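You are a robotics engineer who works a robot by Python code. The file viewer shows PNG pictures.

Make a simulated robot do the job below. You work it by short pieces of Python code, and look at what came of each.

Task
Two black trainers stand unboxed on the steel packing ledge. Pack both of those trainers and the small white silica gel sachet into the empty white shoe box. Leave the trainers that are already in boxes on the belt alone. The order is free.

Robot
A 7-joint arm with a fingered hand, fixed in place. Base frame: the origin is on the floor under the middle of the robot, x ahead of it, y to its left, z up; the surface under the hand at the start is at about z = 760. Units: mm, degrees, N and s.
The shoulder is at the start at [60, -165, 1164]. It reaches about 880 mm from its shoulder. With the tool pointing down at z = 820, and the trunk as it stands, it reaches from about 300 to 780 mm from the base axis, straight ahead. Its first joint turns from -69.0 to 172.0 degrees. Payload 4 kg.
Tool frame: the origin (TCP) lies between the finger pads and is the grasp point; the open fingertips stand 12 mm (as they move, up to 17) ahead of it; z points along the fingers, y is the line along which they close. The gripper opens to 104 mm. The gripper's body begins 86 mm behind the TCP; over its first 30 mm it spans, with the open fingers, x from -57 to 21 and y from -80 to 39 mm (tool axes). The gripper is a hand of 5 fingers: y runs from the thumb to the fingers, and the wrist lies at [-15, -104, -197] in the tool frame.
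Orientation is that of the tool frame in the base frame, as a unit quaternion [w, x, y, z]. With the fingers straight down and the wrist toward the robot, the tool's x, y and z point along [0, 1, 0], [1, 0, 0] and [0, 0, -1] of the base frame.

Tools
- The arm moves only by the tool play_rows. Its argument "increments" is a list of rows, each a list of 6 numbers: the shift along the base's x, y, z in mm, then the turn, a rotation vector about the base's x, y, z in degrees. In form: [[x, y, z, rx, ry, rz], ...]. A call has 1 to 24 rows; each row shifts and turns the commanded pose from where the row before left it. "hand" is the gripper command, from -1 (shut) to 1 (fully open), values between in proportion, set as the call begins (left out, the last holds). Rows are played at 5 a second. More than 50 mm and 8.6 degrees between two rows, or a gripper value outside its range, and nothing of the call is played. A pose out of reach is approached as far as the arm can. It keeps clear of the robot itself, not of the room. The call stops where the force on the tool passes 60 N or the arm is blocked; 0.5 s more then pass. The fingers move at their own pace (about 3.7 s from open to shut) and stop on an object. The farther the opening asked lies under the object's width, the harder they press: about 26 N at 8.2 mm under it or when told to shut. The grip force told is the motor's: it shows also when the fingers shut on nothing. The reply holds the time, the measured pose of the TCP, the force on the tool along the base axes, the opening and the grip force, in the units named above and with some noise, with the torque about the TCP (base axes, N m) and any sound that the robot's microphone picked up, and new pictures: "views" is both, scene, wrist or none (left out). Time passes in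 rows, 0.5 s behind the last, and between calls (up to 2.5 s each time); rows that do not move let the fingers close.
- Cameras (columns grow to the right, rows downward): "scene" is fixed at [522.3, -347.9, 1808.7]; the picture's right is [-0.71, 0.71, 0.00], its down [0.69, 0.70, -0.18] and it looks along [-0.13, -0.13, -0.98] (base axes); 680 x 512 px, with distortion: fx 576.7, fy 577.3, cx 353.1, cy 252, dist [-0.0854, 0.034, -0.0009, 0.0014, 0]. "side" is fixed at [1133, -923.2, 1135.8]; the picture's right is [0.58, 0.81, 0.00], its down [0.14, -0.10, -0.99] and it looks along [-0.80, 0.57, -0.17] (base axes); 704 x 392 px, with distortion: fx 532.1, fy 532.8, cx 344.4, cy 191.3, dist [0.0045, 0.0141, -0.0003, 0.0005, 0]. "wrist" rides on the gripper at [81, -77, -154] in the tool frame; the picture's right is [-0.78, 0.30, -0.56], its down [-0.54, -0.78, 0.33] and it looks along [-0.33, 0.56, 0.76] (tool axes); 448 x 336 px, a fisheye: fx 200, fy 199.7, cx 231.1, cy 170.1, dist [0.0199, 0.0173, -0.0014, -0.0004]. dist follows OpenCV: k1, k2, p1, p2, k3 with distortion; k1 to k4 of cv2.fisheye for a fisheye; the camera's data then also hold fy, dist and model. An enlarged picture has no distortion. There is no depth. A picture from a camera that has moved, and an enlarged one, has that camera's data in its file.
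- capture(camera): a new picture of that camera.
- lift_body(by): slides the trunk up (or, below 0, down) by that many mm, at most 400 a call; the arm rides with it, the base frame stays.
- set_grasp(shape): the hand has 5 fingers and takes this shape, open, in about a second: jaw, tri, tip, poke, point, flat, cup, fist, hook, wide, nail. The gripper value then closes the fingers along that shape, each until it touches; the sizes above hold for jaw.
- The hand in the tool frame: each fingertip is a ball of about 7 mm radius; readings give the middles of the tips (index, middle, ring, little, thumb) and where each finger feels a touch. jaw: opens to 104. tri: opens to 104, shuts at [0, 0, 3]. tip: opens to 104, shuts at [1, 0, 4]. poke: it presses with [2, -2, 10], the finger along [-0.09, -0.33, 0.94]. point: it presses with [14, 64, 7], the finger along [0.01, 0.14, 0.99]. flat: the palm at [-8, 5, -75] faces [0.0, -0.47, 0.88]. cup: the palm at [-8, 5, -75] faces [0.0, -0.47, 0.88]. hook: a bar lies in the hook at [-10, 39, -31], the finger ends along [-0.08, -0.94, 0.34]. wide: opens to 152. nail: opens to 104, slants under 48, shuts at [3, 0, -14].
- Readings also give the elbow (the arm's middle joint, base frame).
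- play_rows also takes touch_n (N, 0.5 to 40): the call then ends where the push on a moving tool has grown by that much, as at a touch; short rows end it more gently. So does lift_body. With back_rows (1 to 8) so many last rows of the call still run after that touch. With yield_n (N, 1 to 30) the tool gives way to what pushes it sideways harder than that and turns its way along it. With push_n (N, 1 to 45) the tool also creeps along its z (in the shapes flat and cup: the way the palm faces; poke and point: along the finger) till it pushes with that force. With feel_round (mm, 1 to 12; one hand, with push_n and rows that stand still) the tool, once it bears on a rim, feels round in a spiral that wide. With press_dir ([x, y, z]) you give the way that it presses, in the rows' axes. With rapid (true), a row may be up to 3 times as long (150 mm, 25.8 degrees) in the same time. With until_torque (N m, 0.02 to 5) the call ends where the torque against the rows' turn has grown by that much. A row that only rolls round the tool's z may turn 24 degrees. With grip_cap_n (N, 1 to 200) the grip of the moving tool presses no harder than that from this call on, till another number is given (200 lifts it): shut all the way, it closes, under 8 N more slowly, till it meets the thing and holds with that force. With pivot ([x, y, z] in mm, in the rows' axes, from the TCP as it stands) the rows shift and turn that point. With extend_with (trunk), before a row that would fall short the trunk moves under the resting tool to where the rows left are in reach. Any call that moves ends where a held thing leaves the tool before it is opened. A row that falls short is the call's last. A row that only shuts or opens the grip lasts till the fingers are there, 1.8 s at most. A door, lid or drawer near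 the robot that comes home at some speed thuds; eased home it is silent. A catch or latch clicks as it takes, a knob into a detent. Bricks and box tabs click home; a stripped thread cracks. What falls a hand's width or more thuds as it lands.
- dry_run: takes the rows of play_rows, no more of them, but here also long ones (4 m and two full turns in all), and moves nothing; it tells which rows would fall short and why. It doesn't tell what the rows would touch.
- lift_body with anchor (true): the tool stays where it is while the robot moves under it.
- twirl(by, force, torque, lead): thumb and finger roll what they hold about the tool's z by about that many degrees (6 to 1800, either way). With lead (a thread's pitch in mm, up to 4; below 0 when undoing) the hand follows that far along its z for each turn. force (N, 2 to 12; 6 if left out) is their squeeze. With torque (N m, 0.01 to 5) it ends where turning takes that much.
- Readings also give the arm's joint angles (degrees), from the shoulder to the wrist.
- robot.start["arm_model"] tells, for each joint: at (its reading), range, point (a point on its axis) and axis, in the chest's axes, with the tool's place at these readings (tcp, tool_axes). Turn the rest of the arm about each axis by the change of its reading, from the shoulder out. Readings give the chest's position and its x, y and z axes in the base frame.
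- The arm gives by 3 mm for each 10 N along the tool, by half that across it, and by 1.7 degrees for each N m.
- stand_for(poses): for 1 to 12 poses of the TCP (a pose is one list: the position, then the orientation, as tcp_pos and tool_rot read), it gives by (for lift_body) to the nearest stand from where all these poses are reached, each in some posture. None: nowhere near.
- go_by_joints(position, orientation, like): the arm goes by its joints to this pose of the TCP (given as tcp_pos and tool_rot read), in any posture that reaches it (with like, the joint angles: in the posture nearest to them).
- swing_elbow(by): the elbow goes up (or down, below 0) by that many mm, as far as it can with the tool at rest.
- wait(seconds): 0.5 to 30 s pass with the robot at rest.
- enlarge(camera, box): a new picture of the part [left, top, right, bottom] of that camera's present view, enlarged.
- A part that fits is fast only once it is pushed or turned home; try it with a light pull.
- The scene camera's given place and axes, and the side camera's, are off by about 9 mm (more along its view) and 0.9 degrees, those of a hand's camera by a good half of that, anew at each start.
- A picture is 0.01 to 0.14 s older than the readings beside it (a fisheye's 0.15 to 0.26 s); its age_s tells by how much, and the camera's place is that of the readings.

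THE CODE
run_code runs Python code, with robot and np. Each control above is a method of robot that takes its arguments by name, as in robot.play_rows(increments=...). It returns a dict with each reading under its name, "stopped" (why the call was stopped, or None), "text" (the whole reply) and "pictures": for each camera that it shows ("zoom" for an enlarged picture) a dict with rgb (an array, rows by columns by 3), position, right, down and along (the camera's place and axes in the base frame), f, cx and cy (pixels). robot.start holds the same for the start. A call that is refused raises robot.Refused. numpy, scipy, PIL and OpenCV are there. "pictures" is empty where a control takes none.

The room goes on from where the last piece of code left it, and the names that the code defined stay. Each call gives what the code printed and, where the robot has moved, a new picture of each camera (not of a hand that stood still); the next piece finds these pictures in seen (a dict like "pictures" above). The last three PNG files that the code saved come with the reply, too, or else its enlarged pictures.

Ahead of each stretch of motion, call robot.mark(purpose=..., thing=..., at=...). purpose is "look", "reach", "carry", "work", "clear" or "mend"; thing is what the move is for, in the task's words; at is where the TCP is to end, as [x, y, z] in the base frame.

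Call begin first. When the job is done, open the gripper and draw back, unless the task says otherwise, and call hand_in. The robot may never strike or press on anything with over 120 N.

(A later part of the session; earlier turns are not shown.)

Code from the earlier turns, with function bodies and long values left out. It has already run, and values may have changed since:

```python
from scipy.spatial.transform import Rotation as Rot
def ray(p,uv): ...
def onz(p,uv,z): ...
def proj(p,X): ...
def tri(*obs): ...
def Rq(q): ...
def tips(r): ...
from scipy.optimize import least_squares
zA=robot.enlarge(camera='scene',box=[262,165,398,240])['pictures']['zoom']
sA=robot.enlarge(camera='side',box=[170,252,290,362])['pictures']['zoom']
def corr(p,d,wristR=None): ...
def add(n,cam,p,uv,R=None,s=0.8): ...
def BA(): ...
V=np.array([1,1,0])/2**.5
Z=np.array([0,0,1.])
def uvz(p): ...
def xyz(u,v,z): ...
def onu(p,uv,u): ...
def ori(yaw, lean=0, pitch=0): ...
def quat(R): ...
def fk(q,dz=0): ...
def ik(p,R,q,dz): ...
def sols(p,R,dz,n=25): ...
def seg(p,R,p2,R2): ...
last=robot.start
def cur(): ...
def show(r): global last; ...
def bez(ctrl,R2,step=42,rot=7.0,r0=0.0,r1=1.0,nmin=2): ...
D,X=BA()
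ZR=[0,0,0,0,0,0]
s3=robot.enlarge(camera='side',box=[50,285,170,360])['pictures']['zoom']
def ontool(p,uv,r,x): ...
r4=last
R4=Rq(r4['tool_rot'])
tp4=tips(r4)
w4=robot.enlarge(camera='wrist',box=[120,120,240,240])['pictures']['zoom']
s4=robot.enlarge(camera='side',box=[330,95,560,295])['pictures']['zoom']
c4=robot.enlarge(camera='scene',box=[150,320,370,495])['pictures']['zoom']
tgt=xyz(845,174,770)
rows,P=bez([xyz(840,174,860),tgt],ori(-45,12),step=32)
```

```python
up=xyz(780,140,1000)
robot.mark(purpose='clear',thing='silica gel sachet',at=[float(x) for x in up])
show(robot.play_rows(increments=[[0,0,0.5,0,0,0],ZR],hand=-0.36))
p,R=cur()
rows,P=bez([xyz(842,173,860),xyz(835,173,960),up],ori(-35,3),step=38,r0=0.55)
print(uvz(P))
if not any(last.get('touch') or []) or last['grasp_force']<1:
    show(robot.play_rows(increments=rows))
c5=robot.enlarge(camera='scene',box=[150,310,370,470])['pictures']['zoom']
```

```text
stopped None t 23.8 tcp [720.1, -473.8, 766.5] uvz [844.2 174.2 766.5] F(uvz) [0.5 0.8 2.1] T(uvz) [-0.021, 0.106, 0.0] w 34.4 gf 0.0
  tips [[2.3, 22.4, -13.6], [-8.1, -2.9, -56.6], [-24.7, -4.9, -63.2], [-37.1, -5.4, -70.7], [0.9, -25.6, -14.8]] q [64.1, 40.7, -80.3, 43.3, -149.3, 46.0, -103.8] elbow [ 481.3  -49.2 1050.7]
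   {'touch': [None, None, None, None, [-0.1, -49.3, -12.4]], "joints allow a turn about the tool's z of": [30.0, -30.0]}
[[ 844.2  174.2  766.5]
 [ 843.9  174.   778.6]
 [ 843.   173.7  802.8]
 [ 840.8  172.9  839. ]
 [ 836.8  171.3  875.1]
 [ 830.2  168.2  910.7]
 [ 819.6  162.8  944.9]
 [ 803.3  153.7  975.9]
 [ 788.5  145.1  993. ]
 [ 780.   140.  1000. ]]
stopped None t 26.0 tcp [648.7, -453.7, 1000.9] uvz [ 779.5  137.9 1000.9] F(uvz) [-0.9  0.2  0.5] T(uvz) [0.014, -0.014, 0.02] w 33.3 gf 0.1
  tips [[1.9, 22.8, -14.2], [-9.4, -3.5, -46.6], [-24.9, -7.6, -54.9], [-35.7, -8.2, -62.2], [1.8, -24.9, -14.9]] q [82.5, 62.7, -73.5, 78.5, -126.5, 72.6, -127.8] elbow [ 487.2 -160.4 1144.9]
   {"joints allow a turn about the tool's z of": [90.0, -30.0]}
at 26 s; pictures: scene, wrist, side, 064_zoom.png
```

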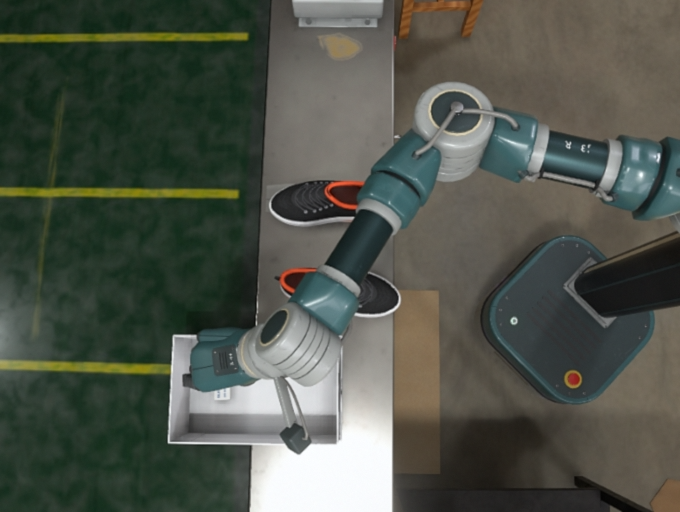

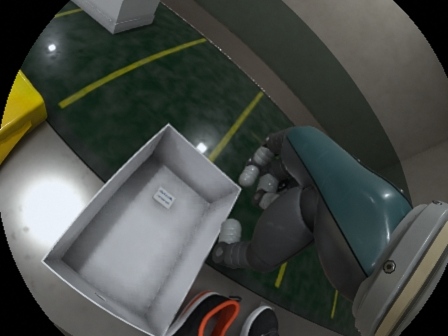

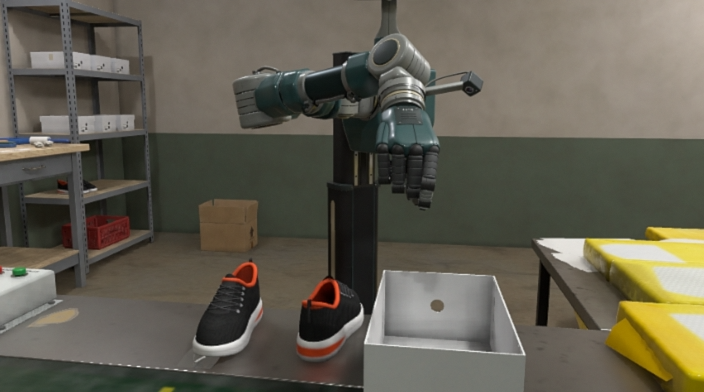

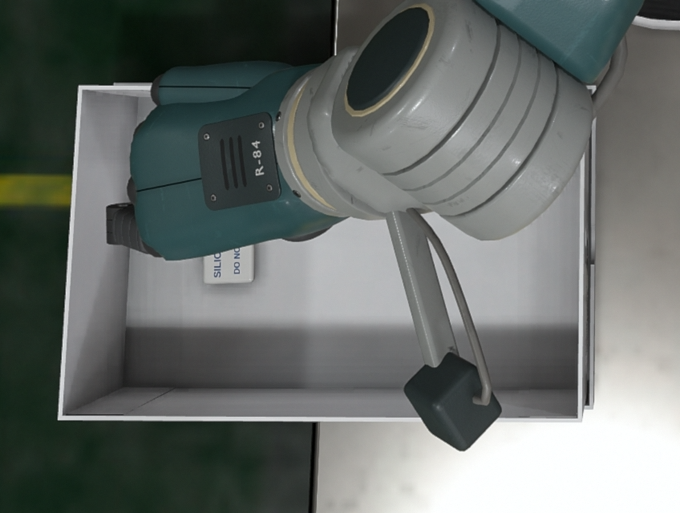

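```python
r5=last;R5=Rq(r5['tool_rot'])
w5=robot.enlarge(camera='wrist',box=[135,110,255,230])['pictures']['zoom']
w6=robot.enlarge(camera='wrist',box=[25,220,115,310])['pictures']['zoom']
print(proj(corr(w5,D['wrist'],R5),[X['boxBL'],X['boxTL']]),proj(corr(w6,D['wrist'],R5),[X['boxBR']]))
qa=np.array(last['joint angles'])
pre=xyz(628,-168,950);RA=ori(45.5)
qb,e=ik(pre,RA,np.array([88,105,-105,85,-55,70,100.]),0);print(qb,e)
for s in np.linspace(0,1,11):
    P_,R_,pts=fk(qa+(qb-qa)*s);print(uvz(P_),'cam',uvz(P_+R_.apply([81,-77,-154])),'lowtip',min((P_+R_.apply(t))[2] for t in([6,66,10],[0,-68,10],[-43,60,-10])).round(0),'el',uvz(pts[3]))
```

```text
[[141.1  60.4]
 [393.2 284.8]] [[172.4  90.3]]
[ 92.1 106.8 -94.2  82.3 -54.7  76.3 104.9] 0.00041422704979234123
[ 776.1  138.9 1004.5] cam [ 677.1  202.9 1153.8] lowtip 990.0 el [ 488.5 -160.8 1147.3]
[774.  117.1 999.7] cam [ 720.3  164.1 1176.1] lowtip 986.0 el [ 481.3 -185.5 1152.1]
[775.4  91.4 998.2] cam [ 761.2  104.7 1187.4] lowtip 970.0 el [ 472.1 -209.7 1156.2]
[778.4  59.8 996.9] cam [ 789.3   29.4 1184.4] lowtip 953.0 el [ 461.  -233.2 1159.6]
[779.6  22.  993.4] cam [ 796.5  -52.7 1167.6] lowtip 940.0 el [ 448.1 -255.8 1162.2]
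[774.9 -20.3 986.4] cam [ 778.9 -130.4 1141.5] lowtip 927.0 el [ 433.4 -277.4 1164. ]
[761.4 -63.5 975.9] cam [ 738.8 -193.2 1113.3] lowtip 917.0 el [ 417.  -297.8 1164.9]
[ 737.6 -103.   963.9] cam [ 684.1 -234.3 1090.9] lowtip 913.0 el [ 399.1 -317.  1165. ]
[ 704.9 -134.9  953.5] cam [ 626.5 -252.6 1080.7] lowtip 916.0 el [ 379.8 -334.7 1164.1]
[ 666.7 -156.5  947.9] cam [ 577.9 -253.2 1085.7] lowtip 926.0 el [ 359.2 -350.9 1162.4]
[ 628. -168.  950.] cam [ 547.7 -245.7 1104. ] lowtip 940.0 el [ 337.4 -365.5 1159.8]
at 26 s; pictures: 066_zoom.png, 067_zoom.png
```

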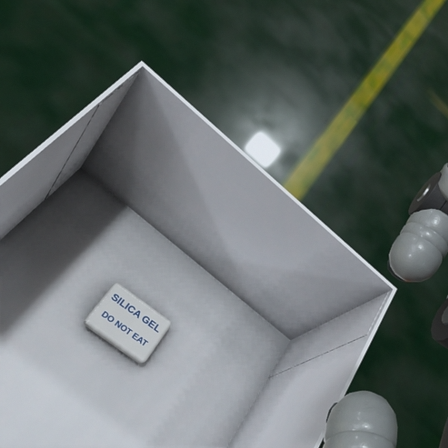

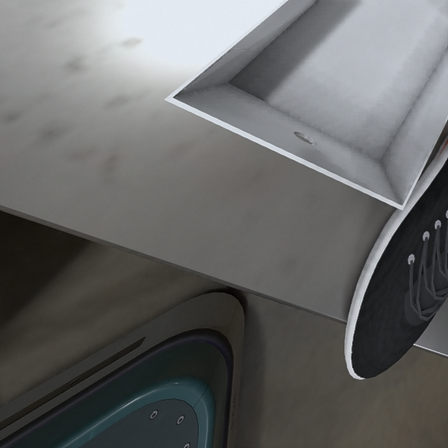

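```python
add('boxBL','wrist',w4,(186,78),R4,0.8)
add('boxBL','wrist',w5,(141,61),R5,0.8);add('boxTL','wrist',w5,(397,289),R5,0.8)
add('boxBR','wrist',w6,(165,99),R5,1.0);add('boxTR','wrist',w6,(403,210),R5,1.0);add('B_e1','wrist',w6,(411,259),R5,1.5)
D,X=BA()
for c in D: print(c,D[c].round(2).tolist())
for n in X:
    if n[0] in 'ABb': print(n,uvz(X[n]))
pre=xyz(630,-168,965)
robot.mark(purpose='reach',thing='first black trainer',at=[float(x) for x in xyz(630,-168,820)])
show(robot.set_grasp(shape='jaw'))
show(robot.go_by_joints(position=[float(x) for x in pre],orientation=[float(x) for x in quat(RA)],like=[float(x) for x in qb]))
r6=last;R6=Rq(r6['tool_rot'])
s6=robot.enlarge(camera='side',box=[110,60,350,230])['pictures']['zoom']
```

```text
s 40.37452985573843 sig [0.9 0.9 1.2 0.9 1.5 4. ]
boxTL wrist 1.6
boxTR wrist 2.0
scene [-9.5, 4.1, 10.68, -0.32, -0.01, 0.6]
side [2.66, -0.71, 1.64, 0.46, 0.19, -0.22]
wrist [-2.73, 3.93, 10.58, -0.07, -0.3, 0.18]
A_eye1 [ 698.1 -141.2  818. ]
A_eye1b [ 697.8 -193.   819.9]
A_eye5 [ 651.5 -148.3  838.4]
A_eye5b [ 651.3 -189.5  839.2]
A_heelcollar [ 559.  -168.5  852.2]
A_tab [ 551.1 -168.4  859. ]
B_e1 [598.   26.6 816.7]
B_e5 [644.2  14.6 837.7]
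B_heelcollar [732.2 -15.7 853. ]
B_tab [740.5 -15.6 860. ]
boxBL [903.7 255.1 877.2]
boxBR [632.2 253.3 876.7]
boxTL [904.4  83.7 877.1]
boxTR [633.5  82.2 876.6]
stopped None t 26.9 tcp [650.4, -453.9, 1001.2] uvz [ 780.9  138.9 1001.2] F(uvz) [-0.  -0.3  0.4] T(uvz) [-0.007, 0.007, 0.02] w 95.8 gf 0.1
  tips [[4.4, 52.5, 5.2], [-11.4, 55.3, 4.0], [-26.9, 49.0, 2.0], [-43.2, 47.1, -13.7], [0.7, -57.9, 2.6]] q [82.5, 62.7, -73.5, 78.4, -126.4, 72.6, -127.8] elbow [ 487.2 -160.4 1144.9]
stopped None t 32.1 tcp [327.0, -564.3, 966.3] uvz [ 630.2 -167.8  966.3] F(uvz) [-0.  -0.6 -0.8] T(uvz) [-0.035, -0.035, -0.05] w 95.5 gf 0.0
  tips [[5.9, 58.2, 3.3], [-11.3, 59.2, 3.6], [-27.3, 59.8, -0.1], [-42.9, 56.6, -19.0], [-0.4, -58.6, 0.9]] q [84.9, 107.2, -86.5, 83.2, -53.2, 76.8, 106.0] elbow [ 335.9 -368.  1172.8]
at 32 s; pictures: scene, wrist, side, 070_zoom.png
```

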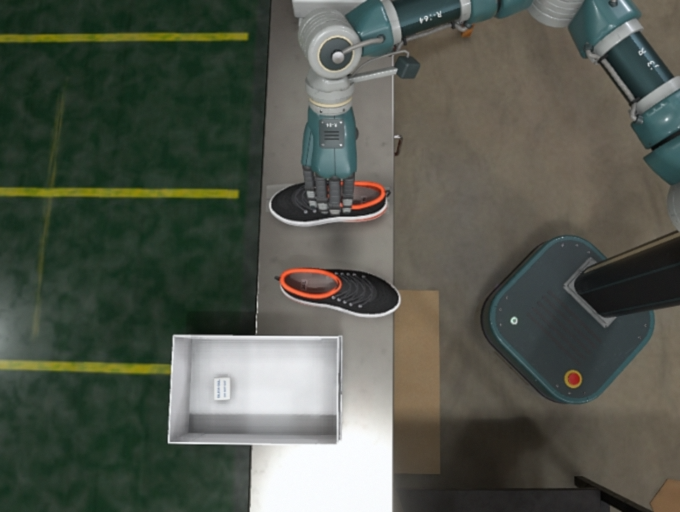

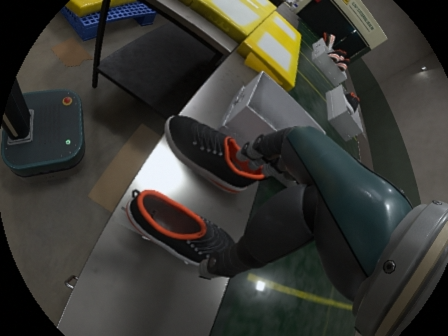

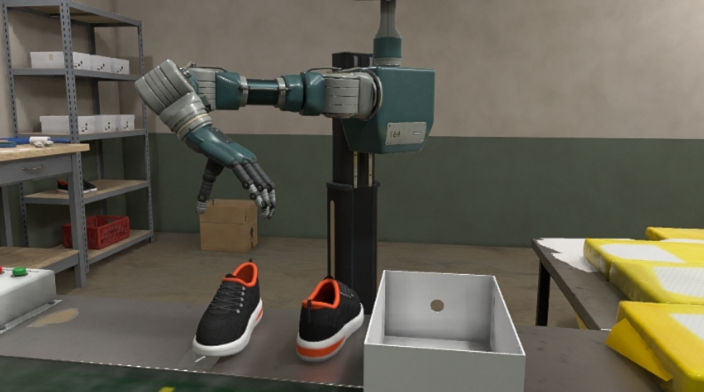

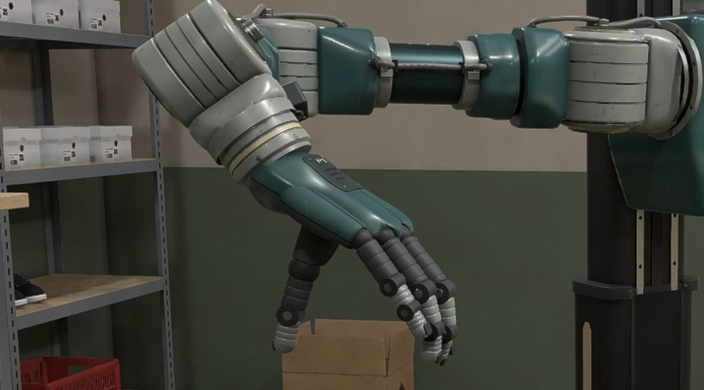

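```python
tgt=xyz(628,-168.3,817)
rows,P=bez([tgt],RA,step=30)
show(robot.play_rows(increments=rows,hand=0.5,grip_cap_n=20))
r7=last
s7=robot.enlarge(camera='side',box=[150,240,310,365])['pictures']['zoom']
w7=robot.enlarge(camera='wrist',box=[100,110,330,300])['pictures']['zoom']
```

```text
stopped None t 36.8 tcp [322.6, -561.8, 815.3] uvz [ 625.4 -169.1  815.3] F(uvz) [-0.8  0.  -0.4] T(uvz) [0.035, 0.021, -0.01] w 77.0 gf 0.1
  tips [[6.1, 46.3, 3.9], [-11.4, 46.1, 3.6], [-26.4, 47.4, -0.2], [-43.1, 48.1, -15.4], [0.0, -46.7, 2.4]] q [82.3, 101.0, -111.4, 77.8, -39.2, 56.8, 86.6] elbow [ 365.2 -342.6 1160.7]
   {"joints allow a turn about the tool's z of": [50.0, -290.0]}
at 37 s; pictures: scene, wrist, side, 073_zoom.png, 074_zoom.png
```

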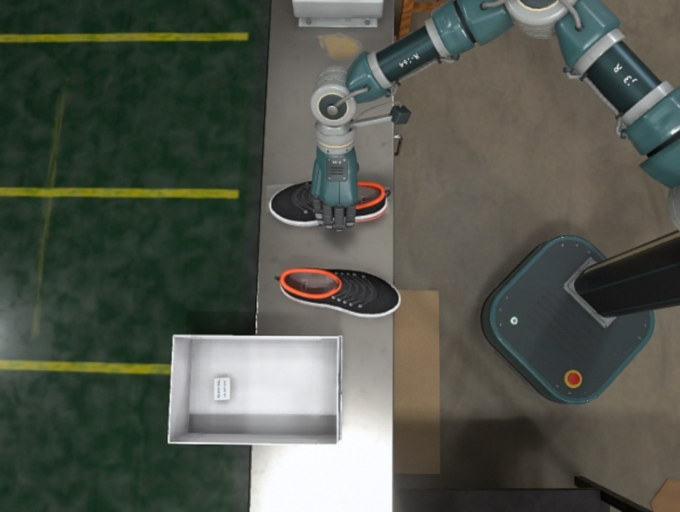

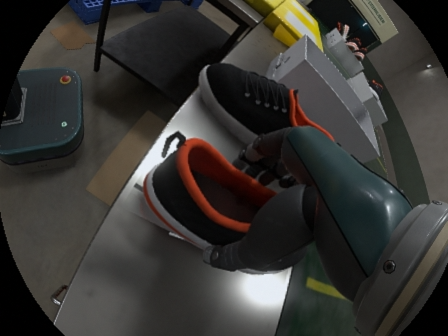

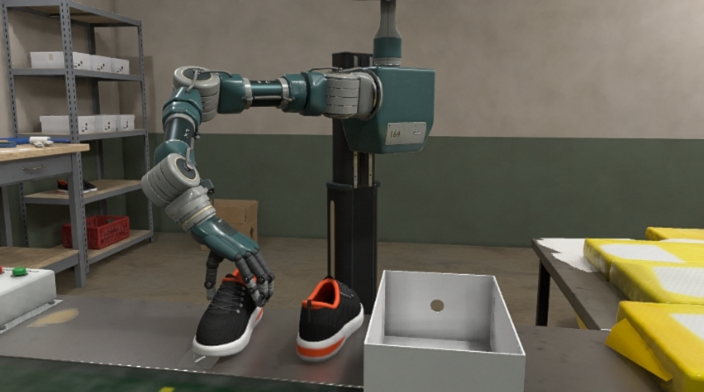

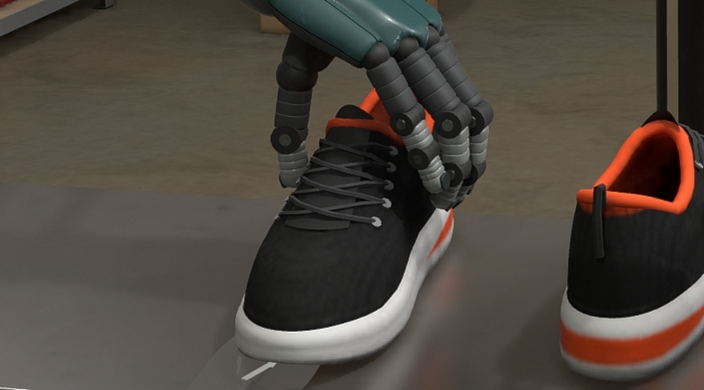

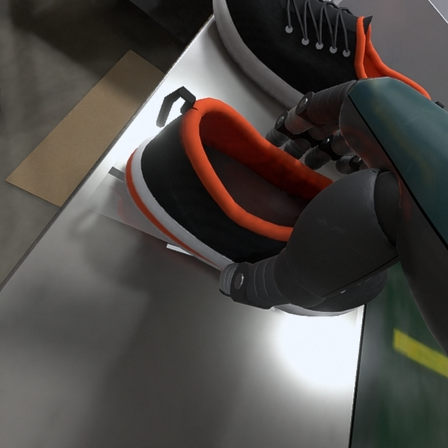

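```python
def row(u=0,v=0,z=0,r=(0,0,0)): return [float(x) for x in xyz(u,v,z)]+[float(x) for x in xyz(*r)]
show(robot.play_rows(increments=[row(3.5,0.5,1)]+[ZR]*4,hand=-1,grip_cap_n=20))
r8=last
s8=robot.enlarge(camera='side',box=[150,240,310,365])['pictures']['zoom']
c8=robot.enlarge(camera='scene',box=[262,165,398,240])['pictures']['zoom']
```

```text
stopped None t 38.3 tcp [326.7, -564.1, 816.8] uvz [ 629.9 -167.9  816.8] F(uvz) [-0.8 -0.4  0.3] T(uvz) [0.014, 0.014, -0.01] w 53.7 gf 19.7
  tips [[5.0, 30.7, 3.9], [-10.4, 32.3, 4.6], [-26.9, 35.2, -0.1], [-43.3, 26.5, -12.4], [1.3, -39.8, 2.3]] q [82.4, 100.3, -111.2, 76.9, -39.1, 57.2, 86.6] elbow [ 369.6 -344.3 1161.6]
   {'mean force': [0.03, 0.03, 0.09], 'touch': [[5.3, 24.1, 4.4], None, None, None, [0.3, -33.0, 4.4]], "joints allow a turn about the tool's z of": [50.0, -290.0]}
at 38 s; pictures: scene, wrist, side, 077_zoom.png, 078_zoom.png
```

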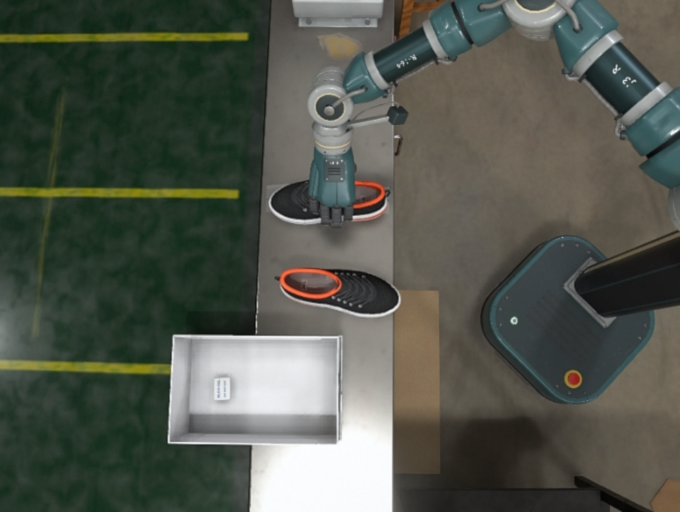

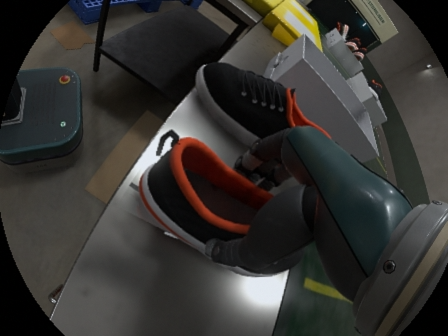

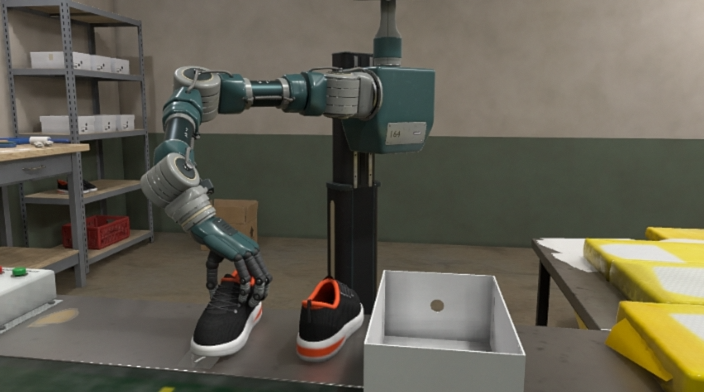

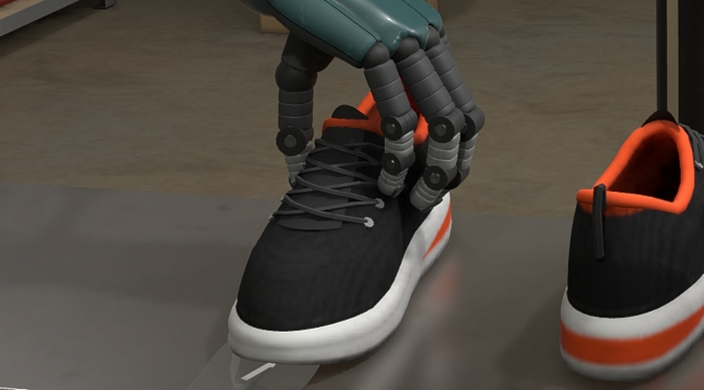

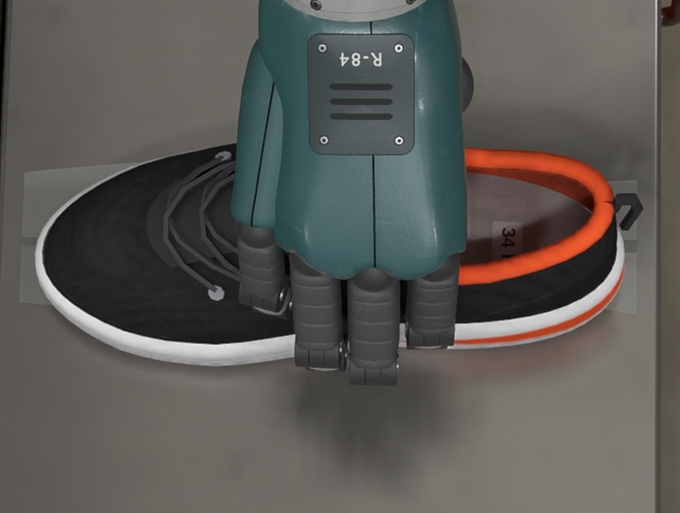

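```python
robot.mark(purpose='carry',thing='first black trainer',at=[float(x) for x in xyz(735,198,832)])
show(robot.play_rows(increments=[row(z=5),row(z=10),row(z=15),row(z=15)]))
r9=last
s9=robot.enlarge(camera='side',box=[150,215,310,350])['pictures']['zoom']
c9=robot.enlarge(camera='scene',box=[255,155,391,230])['pictures']['zoom']
```

```text
stopped None t 39.6 tcp [328.2, -563.4, 862.6] uvz [ 630.5 -166.3  862.6] F(uvz) [ 0.4  0.4 -1.9] T(uvz) [-0.042, -0.0, 0.0] w 34.2 gf 19.5
  tips [[5.9, 21.9, 4.3], [-10.1, 24.3, 3.9], [-27.4, 24.1, -0.2], [-41.5, 25.5, -11.5], [-0.3, -27.0, 3.1]] q [84.0, 103.8, -103.5, 80.1, -46.0, 63.2, 94.1] elbow [ 351.4 -357.  1161.3]
   {'touch': [[5.4, 18.1, 3.9], [-11.3, 19.1, 4.7], [-26.9, 18.4, 2.2], None, [-0.4, -22.2, 2.6]], "joints allow a turn about the tool's z of": [50.0, -300.0]}
at 40 s; pictures: scene, wrist, side, 081_zoom.png, 082_zoom.png
```

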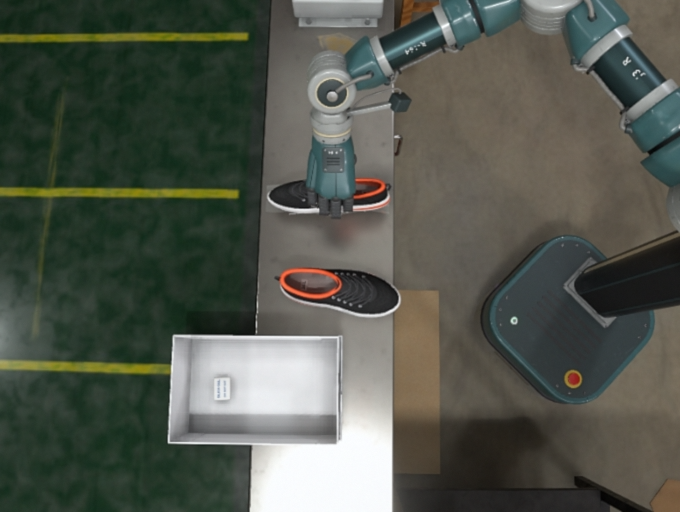

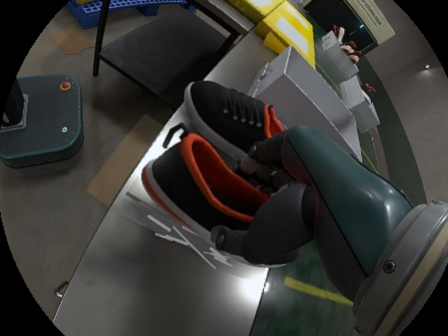

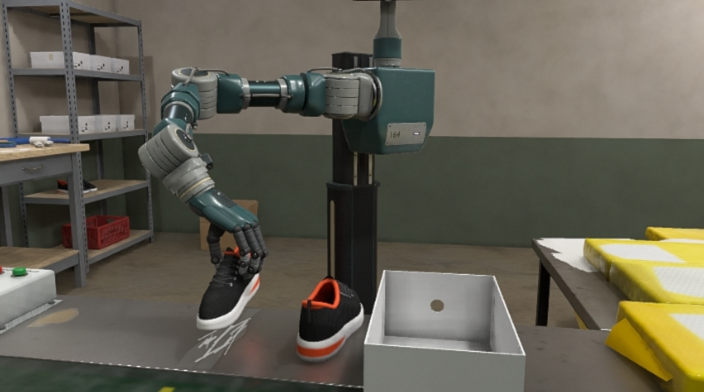

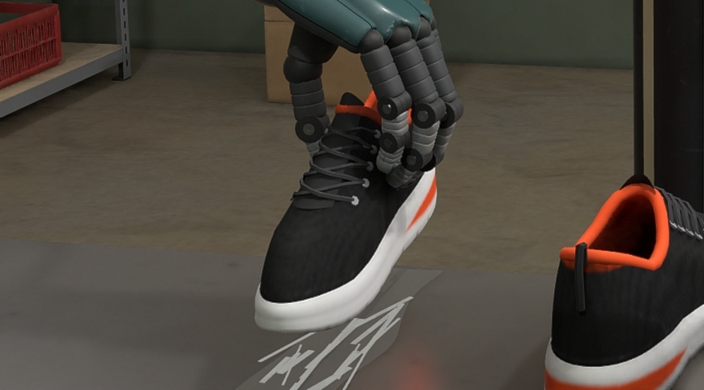

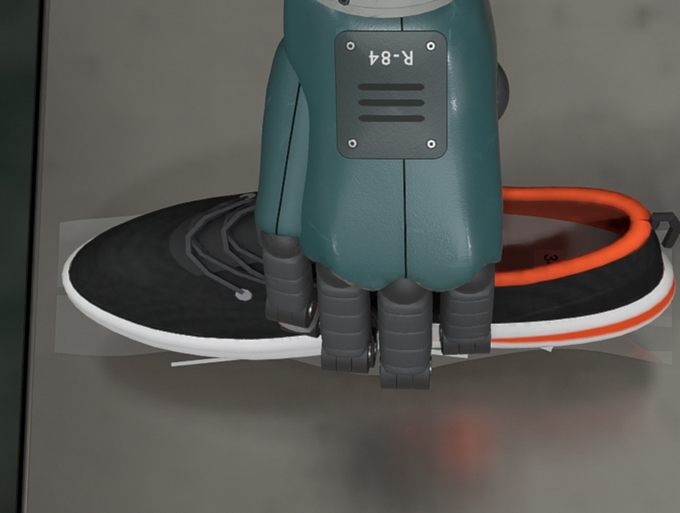

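```python
def totool(P,r): return Rq(r['tool_rot']).inv().apply(np.array(P)-r['tcp_pos'])
C9=corr(c9,D['scene']);S9=corr(s9,D['side']);C8=corr(c8,D['scene']);S8=corr(s8,D['side']);S7=corr(s7,D['side'])
e1,err=tri((C9,(243,295)),(S9,(355,201)));print('eye1',uvz(e1),err,totool(e1,r9),'before',totool(X['A_eye1'],r8))
for n,uv,z in [('toe',(62,278),827),('fore',(240,360),822),('heel',(678,275),832),('heelcollar',(650,221),899),('heelside',(560,338),830),('PIPm',(405,389),900),('toe-',(150,207),826)]:
    print(n,totool(onz(C9,uv,z),r9))
print('w54 PIPm',totool(onz(C8,(374,385),855),r8))
for n,uv,x in [('ringPIP',(425,116),-36),('ringDIP',(417,160),-36),('thIP',(311,129),-9),('thIPout',(295,129),-9),('thMCPout',(283,68),0),('sole-',(255,305),-95),('sole+',(375,280),-70)]: print('w34',n,ontool(S9,uv,r9,x))
for n,uv,x in [('ringPIP',(441,129),-36),('ringDIP',(436,177),-36),('thIP',(290,141),-9),('thIPout',(275,141),-9),('thMCPout',(276,77),0)]: print('w54',n,ontool(S8,uv,r8,x))
for n,uv,x in [('ringPIP',(448,125),-36),('ringDIP',(450,175),-36),('thIP',(285,140),-9),('thIPout',(270,140),-9),('thMCPout',(276,77),0)]: print('w77',n,ontool(S7,uv,r7,x))
cb=robot.enlarge(camera='scene',box=[150,310,370,470])['pictures']['zoom']
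Cb=corr(cb,D['scene'])
print([uvz(onz(Cb,uv,771)) for uv in [(204,283),(254,283)]])
```

```text
eye1 [ 698.4 -150.7  860.5] [0.1, 0.1] [-68.1  15.1   1.7] before [-68.4  26.1  -1.5]
toe [-136.4   -0.3   34.8]
fore [-72.5  28.5  40.1]
heel [83.9 -0.6 31.1]
heelcollar [ 71.   0. -36.]
heelside [41.9 22.1 32.8]
PIPm [-10.1  58.1 -37.6]
toe- [-105.7  -27.2   36.1]
w54 PIPm [-10.8  64.8 -38.5]
w34 ringPIP [-36.   44.5 -37.9]
w34 ringDIP [-36.   39.3 -12.4]
w34 thIP [ -9.  -33.2 -18.4]
w34 thIPout [ -9.  -43.  -17.9]
w34 thMCPout [  0.  -52.9 -51.5]
w34 sole- [-95.  -32.   52.9]
w34 sole+ [-70.   25.7  45. ]
w54 ringPIP [-36.   50.2 -40.2]
w54 ringDIP [-36.   47.  -14.1]
w54 thIP [ -9.  -43.7 -18.7]
w54 thIPout [ -9.  -52.3 -18.2]
w54 thMCPout [  0.  -54.3 -51.3]
w77 ringPIP [-36.   53.7 -42.5]
w77 ringDIP [-36.   54.3 -15.4]
w77 thIP [ -9.  -47.3 -18.9]
w77 thIPout [ -9.  -55.9 -18.4]
w77 thMCPout [  0.  -55.1 -51.3]
[array([857.1, 193.4, 771. ]), array([827.8, 193. , 771. ])]
at 40 s; pictures: 084_zoom.png
```

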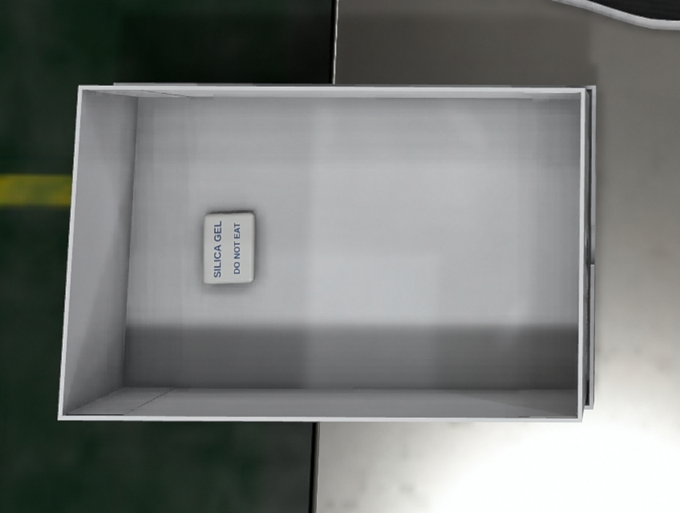

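```python
p,R=cur();RAp=ori(43.3,15);tgt=xyz(731,190,958)
rows,P=bez([p+[0,0,130],xyz(660,-100,1000),xyz(731,165,1010),tgt],RAp,step=38,r0=0.15,r1=0.9)
print(uvz(P))
t=robot.dry_run(increments=rows+[row(0,3,-128)])['text'];print(t)
if t.startswith('every'):
    show(robot.play_rows(increments=rows))
r10=last
s10=robot.enlarge(camera='side',box=[330,140,560,370])['pictures']['zoom']
c10=robot.enlarge(camera='scene',box=[150,310,370,470])['pictures']['zoom']
```

```text
[[ 630.5 -166.3  862.6]
 [ 630.6 -166.1  875.2]
 [ 631.6 -163.4  900.2]
 [ 636.4 -150.8  935.3]
 [ 645.2 -125.4  961.5]
 [ 655.8  -92.7  977.2]
 [ 666.6  -57.7  986.1]
 [ 677.3  -21.7  991.1]
 [ 687.7   14.6  993.3]
 [ 697.8   51.   993.3]
 [ 707.6   87.5  991.3]
 [ 716.9  123.8  986.8]
 [ 725.5  159.6  978.2]
 [ 730.   181.8  967.4]
 [ 731.   190.   958. ]]
every row is in reach
fingertips at the last pose, as now bent (base frame): [[665.0, -362.0, 831.0], [677.0, -373.0, 831.0], [689.0, -386.0, 835.0], [697.0, -398.0, 847.0], [634.0, -399.0, 819.0]]
stopped None t 43.5 tcp [650.4, -384.6, 955.0] uvz [731.9 187.9 955. ] F(uvz) [ 0.   0.7 -1.5] T(uvz) [0.014, 0.057, -0.01] w 26.9 gf 19.8
  tips [[6.4, 18.8, 3.6], [-10.3, 19.5, 3.6], [-27.0, 19.2, 0.2], [-43.7, 17.6, -12.2], [1.1, -24.2, 3.1]] q [83.1, 63.5, -86.7, 61.2, -47.3, 53.3, 117.4] elbow [ 486.8 -167.9 1148.9]
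   {'touch': [[6.0, 14.6, 3.5], [-10.2, 14.1, 4.4], [-25.9, 13.0, 0.2], None, [-0.5, -19.0, 2.2]], "joints allow a turn about the tool's z of": [30.0, -40.0]}
at 43 s; pictures: scene, wrist, side, 087_zoom.png, 088_zoom.png
```

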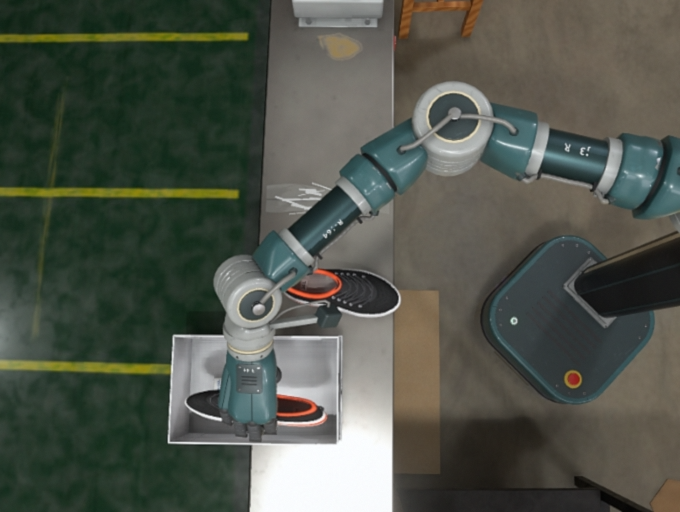

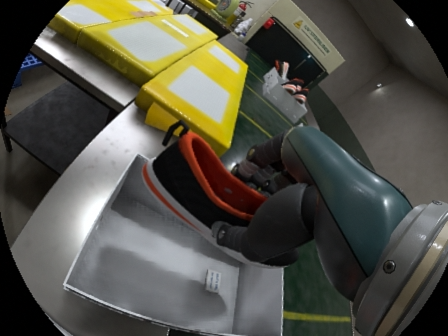

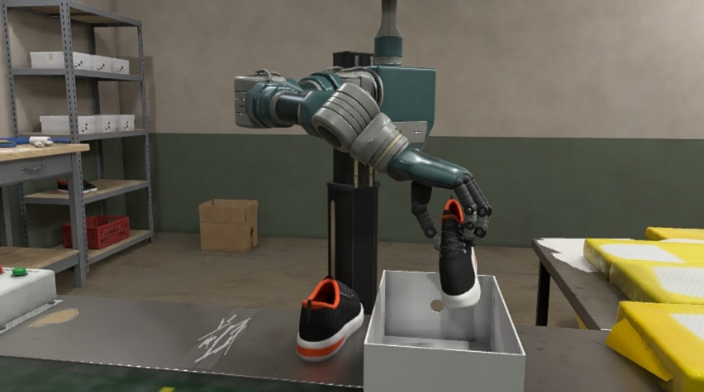

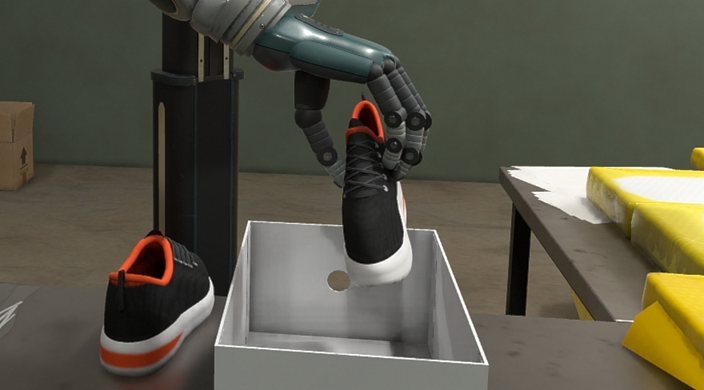

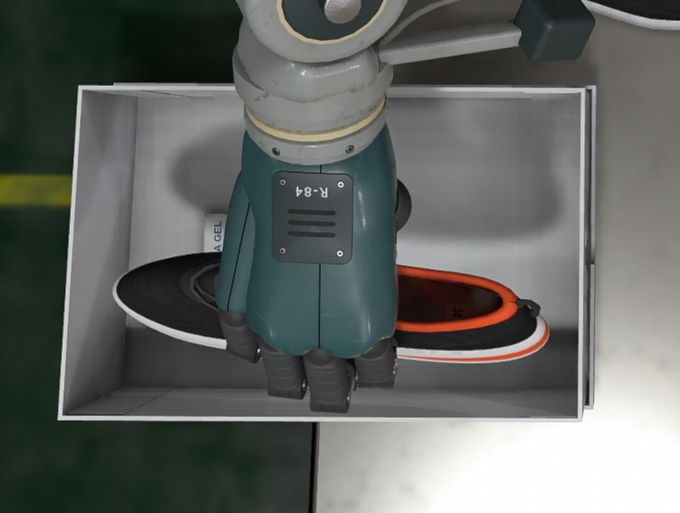

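```python
s11=robot.enlarge(camera='side',box=[400,190,520,315])['pictures']['zoom']
c11=robot.enlarge(camera='scene',box=[180,370,335,450])['pictures']['zoom']
w11=robot.enlarge(camera='wrist',box=[120,105,300,285])['pictures']['zoom']
```

```text
at 43 s; pictures: 090_zoom.png, 091_zoom.png, 092_zoom.png
```

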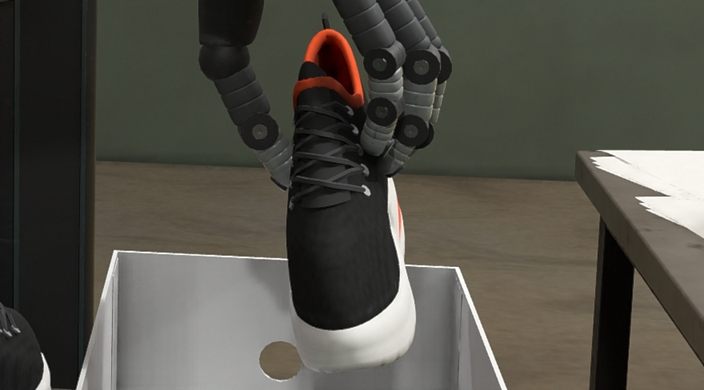

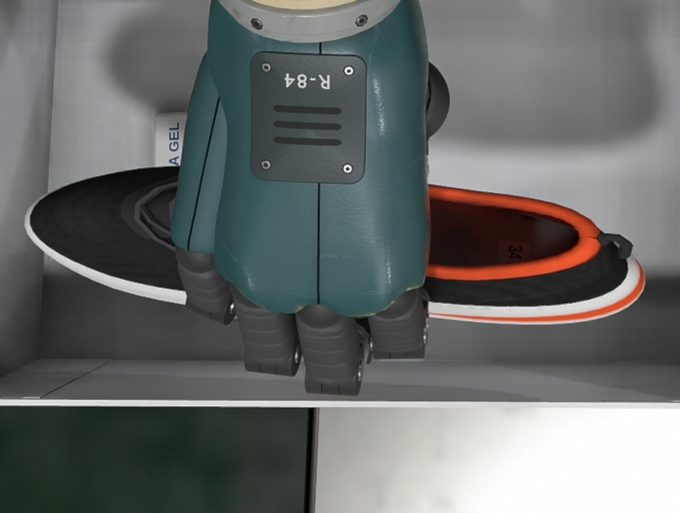

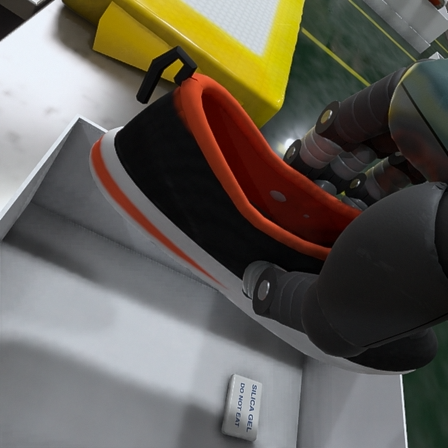

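```python
R10=Rq(r10['tool_rot'])
S11=corr(s11,D['side']);C11=corr(c11,D['scene']);W11=corr(w11,D['wrist'],R10)
tab,err=tri((S11,(325,17)),(C11,(607,240)),(W11,(176,52)));print('tab',uvz(tab),err)
toe,err=tri((S11,(333,331)),(C11,(30,217)));print('toe',uvz(toe),err)
toe0,err=tri((corr(sA,D['side']),(275,333)),(corr(zA,D['scene']),(45,262)));print('toe0',uvz(toe0),err)
# shoe frame: s along, w across, h up
M={'tab':(1,0,99),'toe':(uvz(toe0)[0]-550,3,toe0[2]-760),'e1+':(148,26,58.7),'e1-':(148,-26,58.7),'e5+':(101.4,20.6,78.7),'hc':(6,0,92)}
def fitshoe(ob,x0):
    def f(x):
        R=Rot.from_euler('ZYX',x[3:6],degrees=True);r=[]
        for n,p,uv in ob:
            Pw=xyz(*(x[:3]+R.apply((np.array(M[n])-[80,0,57])*[1,x[6],1])));o,d=ray(p,uv);r.append(np.cross(Pw-o,d))
        return np.concatenate(r+[[(x[6]-x0[6])*2]])
    s=least_squares(f,x0);return s.x,np.abs(s.fun).max()
x,e=fitshoe([('tab',S11,(325,17)),('tab',C11,(607,240)),('tab',W11,(176,52)),('toe',S11,(333,331)),('toe',C11,(30,217)),('e1+',S11,(366,191)),('e1-',S11,(291,205)),('e5+',S11,(351,112))],[731,188,955,0,10,15,0.6])
print(x.round(2).tolist(),e)
Rsh=Rot.from_euler('ZYX',x[3:6],degrees=True)
for n,m in [('heelsole',(3,0,5)),('ball',(160,-36,1)),('toe',(205,-15,7)),('toetip',(220,0,20))]: print(n,x[:3]+Rsh.apply((np.array(m)-[80,0,57])*[1,x[6],1]))
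print(np.degrees((R10*RAp.inv()).as_rotvec()))
```

```text
tab [ 653.7  183.4 1004. ] [0.8, 2.8, 2.6]
toe [863.9 183.3 923.6] [2.1, 2.1]
toe0 [ 765.2 -162.8  789.5] [0.7, 0.7]
[730.59, 187.22, 958.19, -5.4, 3.77, 15.17, 0.58] 2.4473131841862994
heelsole [652.1 208.3 913.2]
ball [805.6 174.6 893.5]
toe [851.9 180.4 899.5]
toetip [868.2 183.9 913.4]
[-0.4 -0.1 -0.1]
at 43 s; pictures: none, as the robot has not moved
```

```python
p,R=cur()
RA2=Rot.from_rotvec(np.radians(3.5)*Z)*Rot.from_rotvec(np.radians(-2.5)*V)*R
rows,P=bez([xyz(731,192,900),xyz(731,193.5,839)],RA2,step=26,r1=0.6)
show(robot.play_rows(increments=rows))
if not last['stopped']:
    dv=float(np.clip(193.5-uvz(last['tcp_pos'])[1],-3,3))
    show(robot.play_rows(increments=[row(0,dv,-3)]+[row(z=-2.5)]*7,touch_n=2.0))
c12=robot.enlarge(camera='scene',box=[150,310,370,470])['pictures']['zoom']
w12=robot.enlarge(camera='wrist',box=[100,90,330,310])['pictures']['zoom']
s12=robot.enlarge(camera='side',box=[340,220,550,392])['pictures']['zoom']
```

```text
stopped None t 45.3 tcp [653.6, -378.5, 840.2] uvz [729.8 194.5 840.2] F(uvz) [ 0.1  0.  -1.2] T(uvz) [-0.007, 0.035, 0.03] w 26.5 gf 20.1
  tips [[6.4, 18.8, 3.6], [-10.3, 19.5, 3.6], [-27.0, 19.2, 0.2], [-42.5, 16.6, -11.1], [1.1, -24.2, 3.1]] q [68.3, 57.2, -82.3, 51.7, -39.2, 49.6, 98.4] elbow [ 487.4 -136.5 1095.1]
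   {'touch': [[5.7, 14.8, 4.1], [-10.8, 15.1, 4.1], [-25.6, 13.9, 1.2], None, [-0.2, -19.1, 2.7]], "joints allow a turn about the tool's z of": [30.0, -20.0]}
stopped stopped in row 8: the force on the tool changed by as much as was asked; the commanded pose now lies on the row's line, as far along as the tool got t 47.4 tcp [654.2, -380.0, 824.9] uvz [731.3 193.9 824.9] F(uvz) [-0.6 -0.7 -2.1] T(uvz) [-0.049, 0.021, 0.0] w 26.3 gf 20.3
  tips [[6.4, 18.8, 3.6], [-10.3, 19.5, 3.6], [-27.0, 19.2, 0.2], [-42.5, 16.6, -11.1], [1.1, -24.2, 3.1]] q [66.6, 56.0, -81.7, 49.8, -38.3, 49.4, 96.4] elbow [ 485.8 -133.8 1085.8]
   {'touch': [[6.1, 15.6, 3.4], [-10.4, 14.4, 3.8], [-26.7, 13.9, 0.8], None, [-0.6, -18.4, 2.5]], "joints allow a turn about the tool's z of": [30.0, -20.0], 'stopped in row 8': "the force on the tool changed by as much as was asked; the commanded pose now lies on the row's line, as far along as the tool got"}
at 47 s; pictures: scene, wrist, side, 095_zoom.png, 096_zoom.png, 097_zoom.png
```

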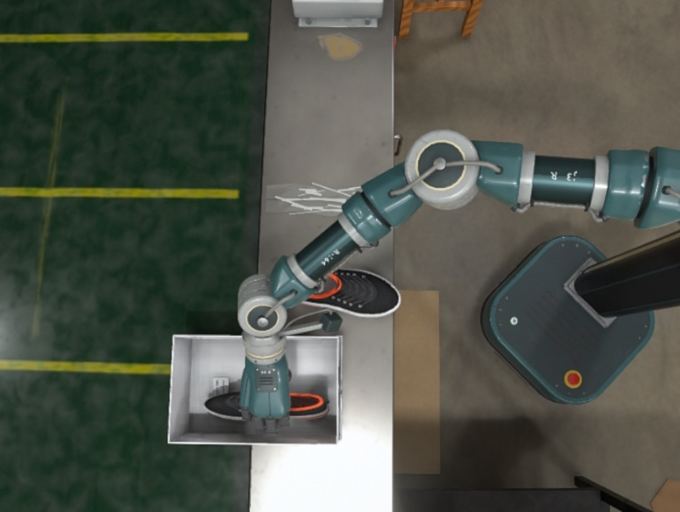

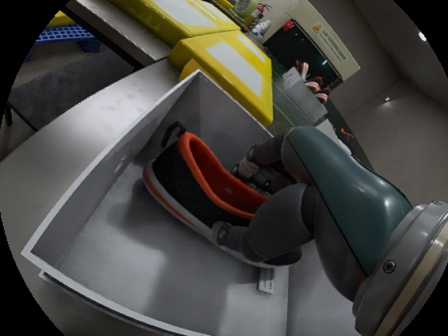

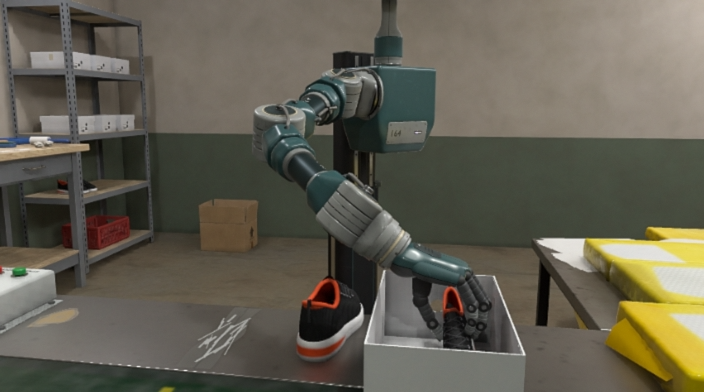

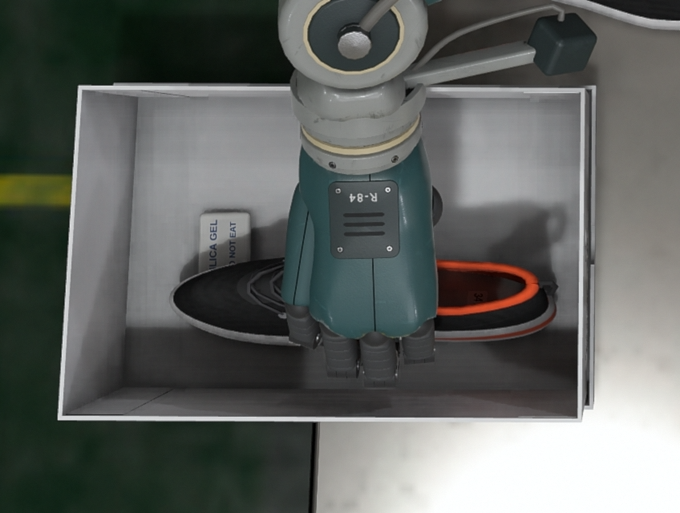

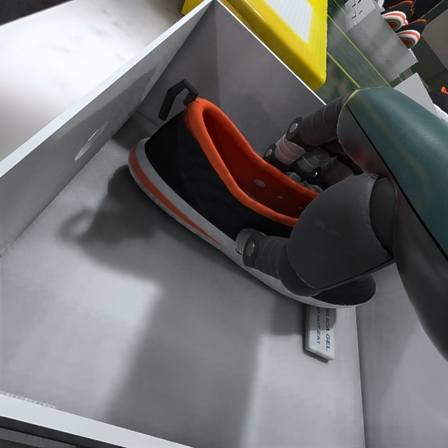

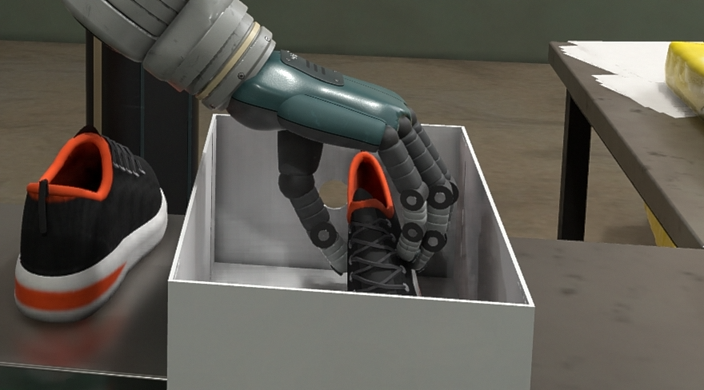

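```python
robot.mark(purpose='clear',thing='first black trainer',at=[float(x) for x in xyz(728,185,915)])
show(robot.play_rows(increments=[row(0,0.7,1),row(0,0.5,1),row(0,0,1),row(0,0,1),ZR],hand=0.13))
c12=robot.enlarge(camera='scene',box=[150,310,370,470])['pictures']['zoom']
w12=robot.enlarge(camera='wrist',box=[100,90,330,310])['pictures']['zoom']
s12=robot.enlarge(camera='side',box=[340,220,550,392])['pictures']['zoom']
```

```text
stopped None t 48.8 tcp [655.2, -379.2, 830.1] uvz [731.4 195.2 830.1] F(uvz) [-0.8 -0.5  0.6] T(uvz) [-0.049, 0.007, 0.0] w 57.7 gf 0.1
  tips [[6.1, 37.3, 5.0], [-11.5, 36.7, 3.7], [-26.6, 37.0, -0.1], [-42.4, 37.1, -12.0], [0.1, -37.7, 2.9]] q [67.0, 56.1, -81.7, 49.9, -38.5, 49.6, 96.7] elbow [ 484.3 -129.5 1086.8]
   {'touch': [[6.0, 30.5, 3.1], None, None, None, None], "joints allow a turn about the tool's z of": [30.0, -20.0]}
at 49 s; pictures: scene, wrist, side, 100_zoom.png, 101_zoom.png, 102_zoom.png
```

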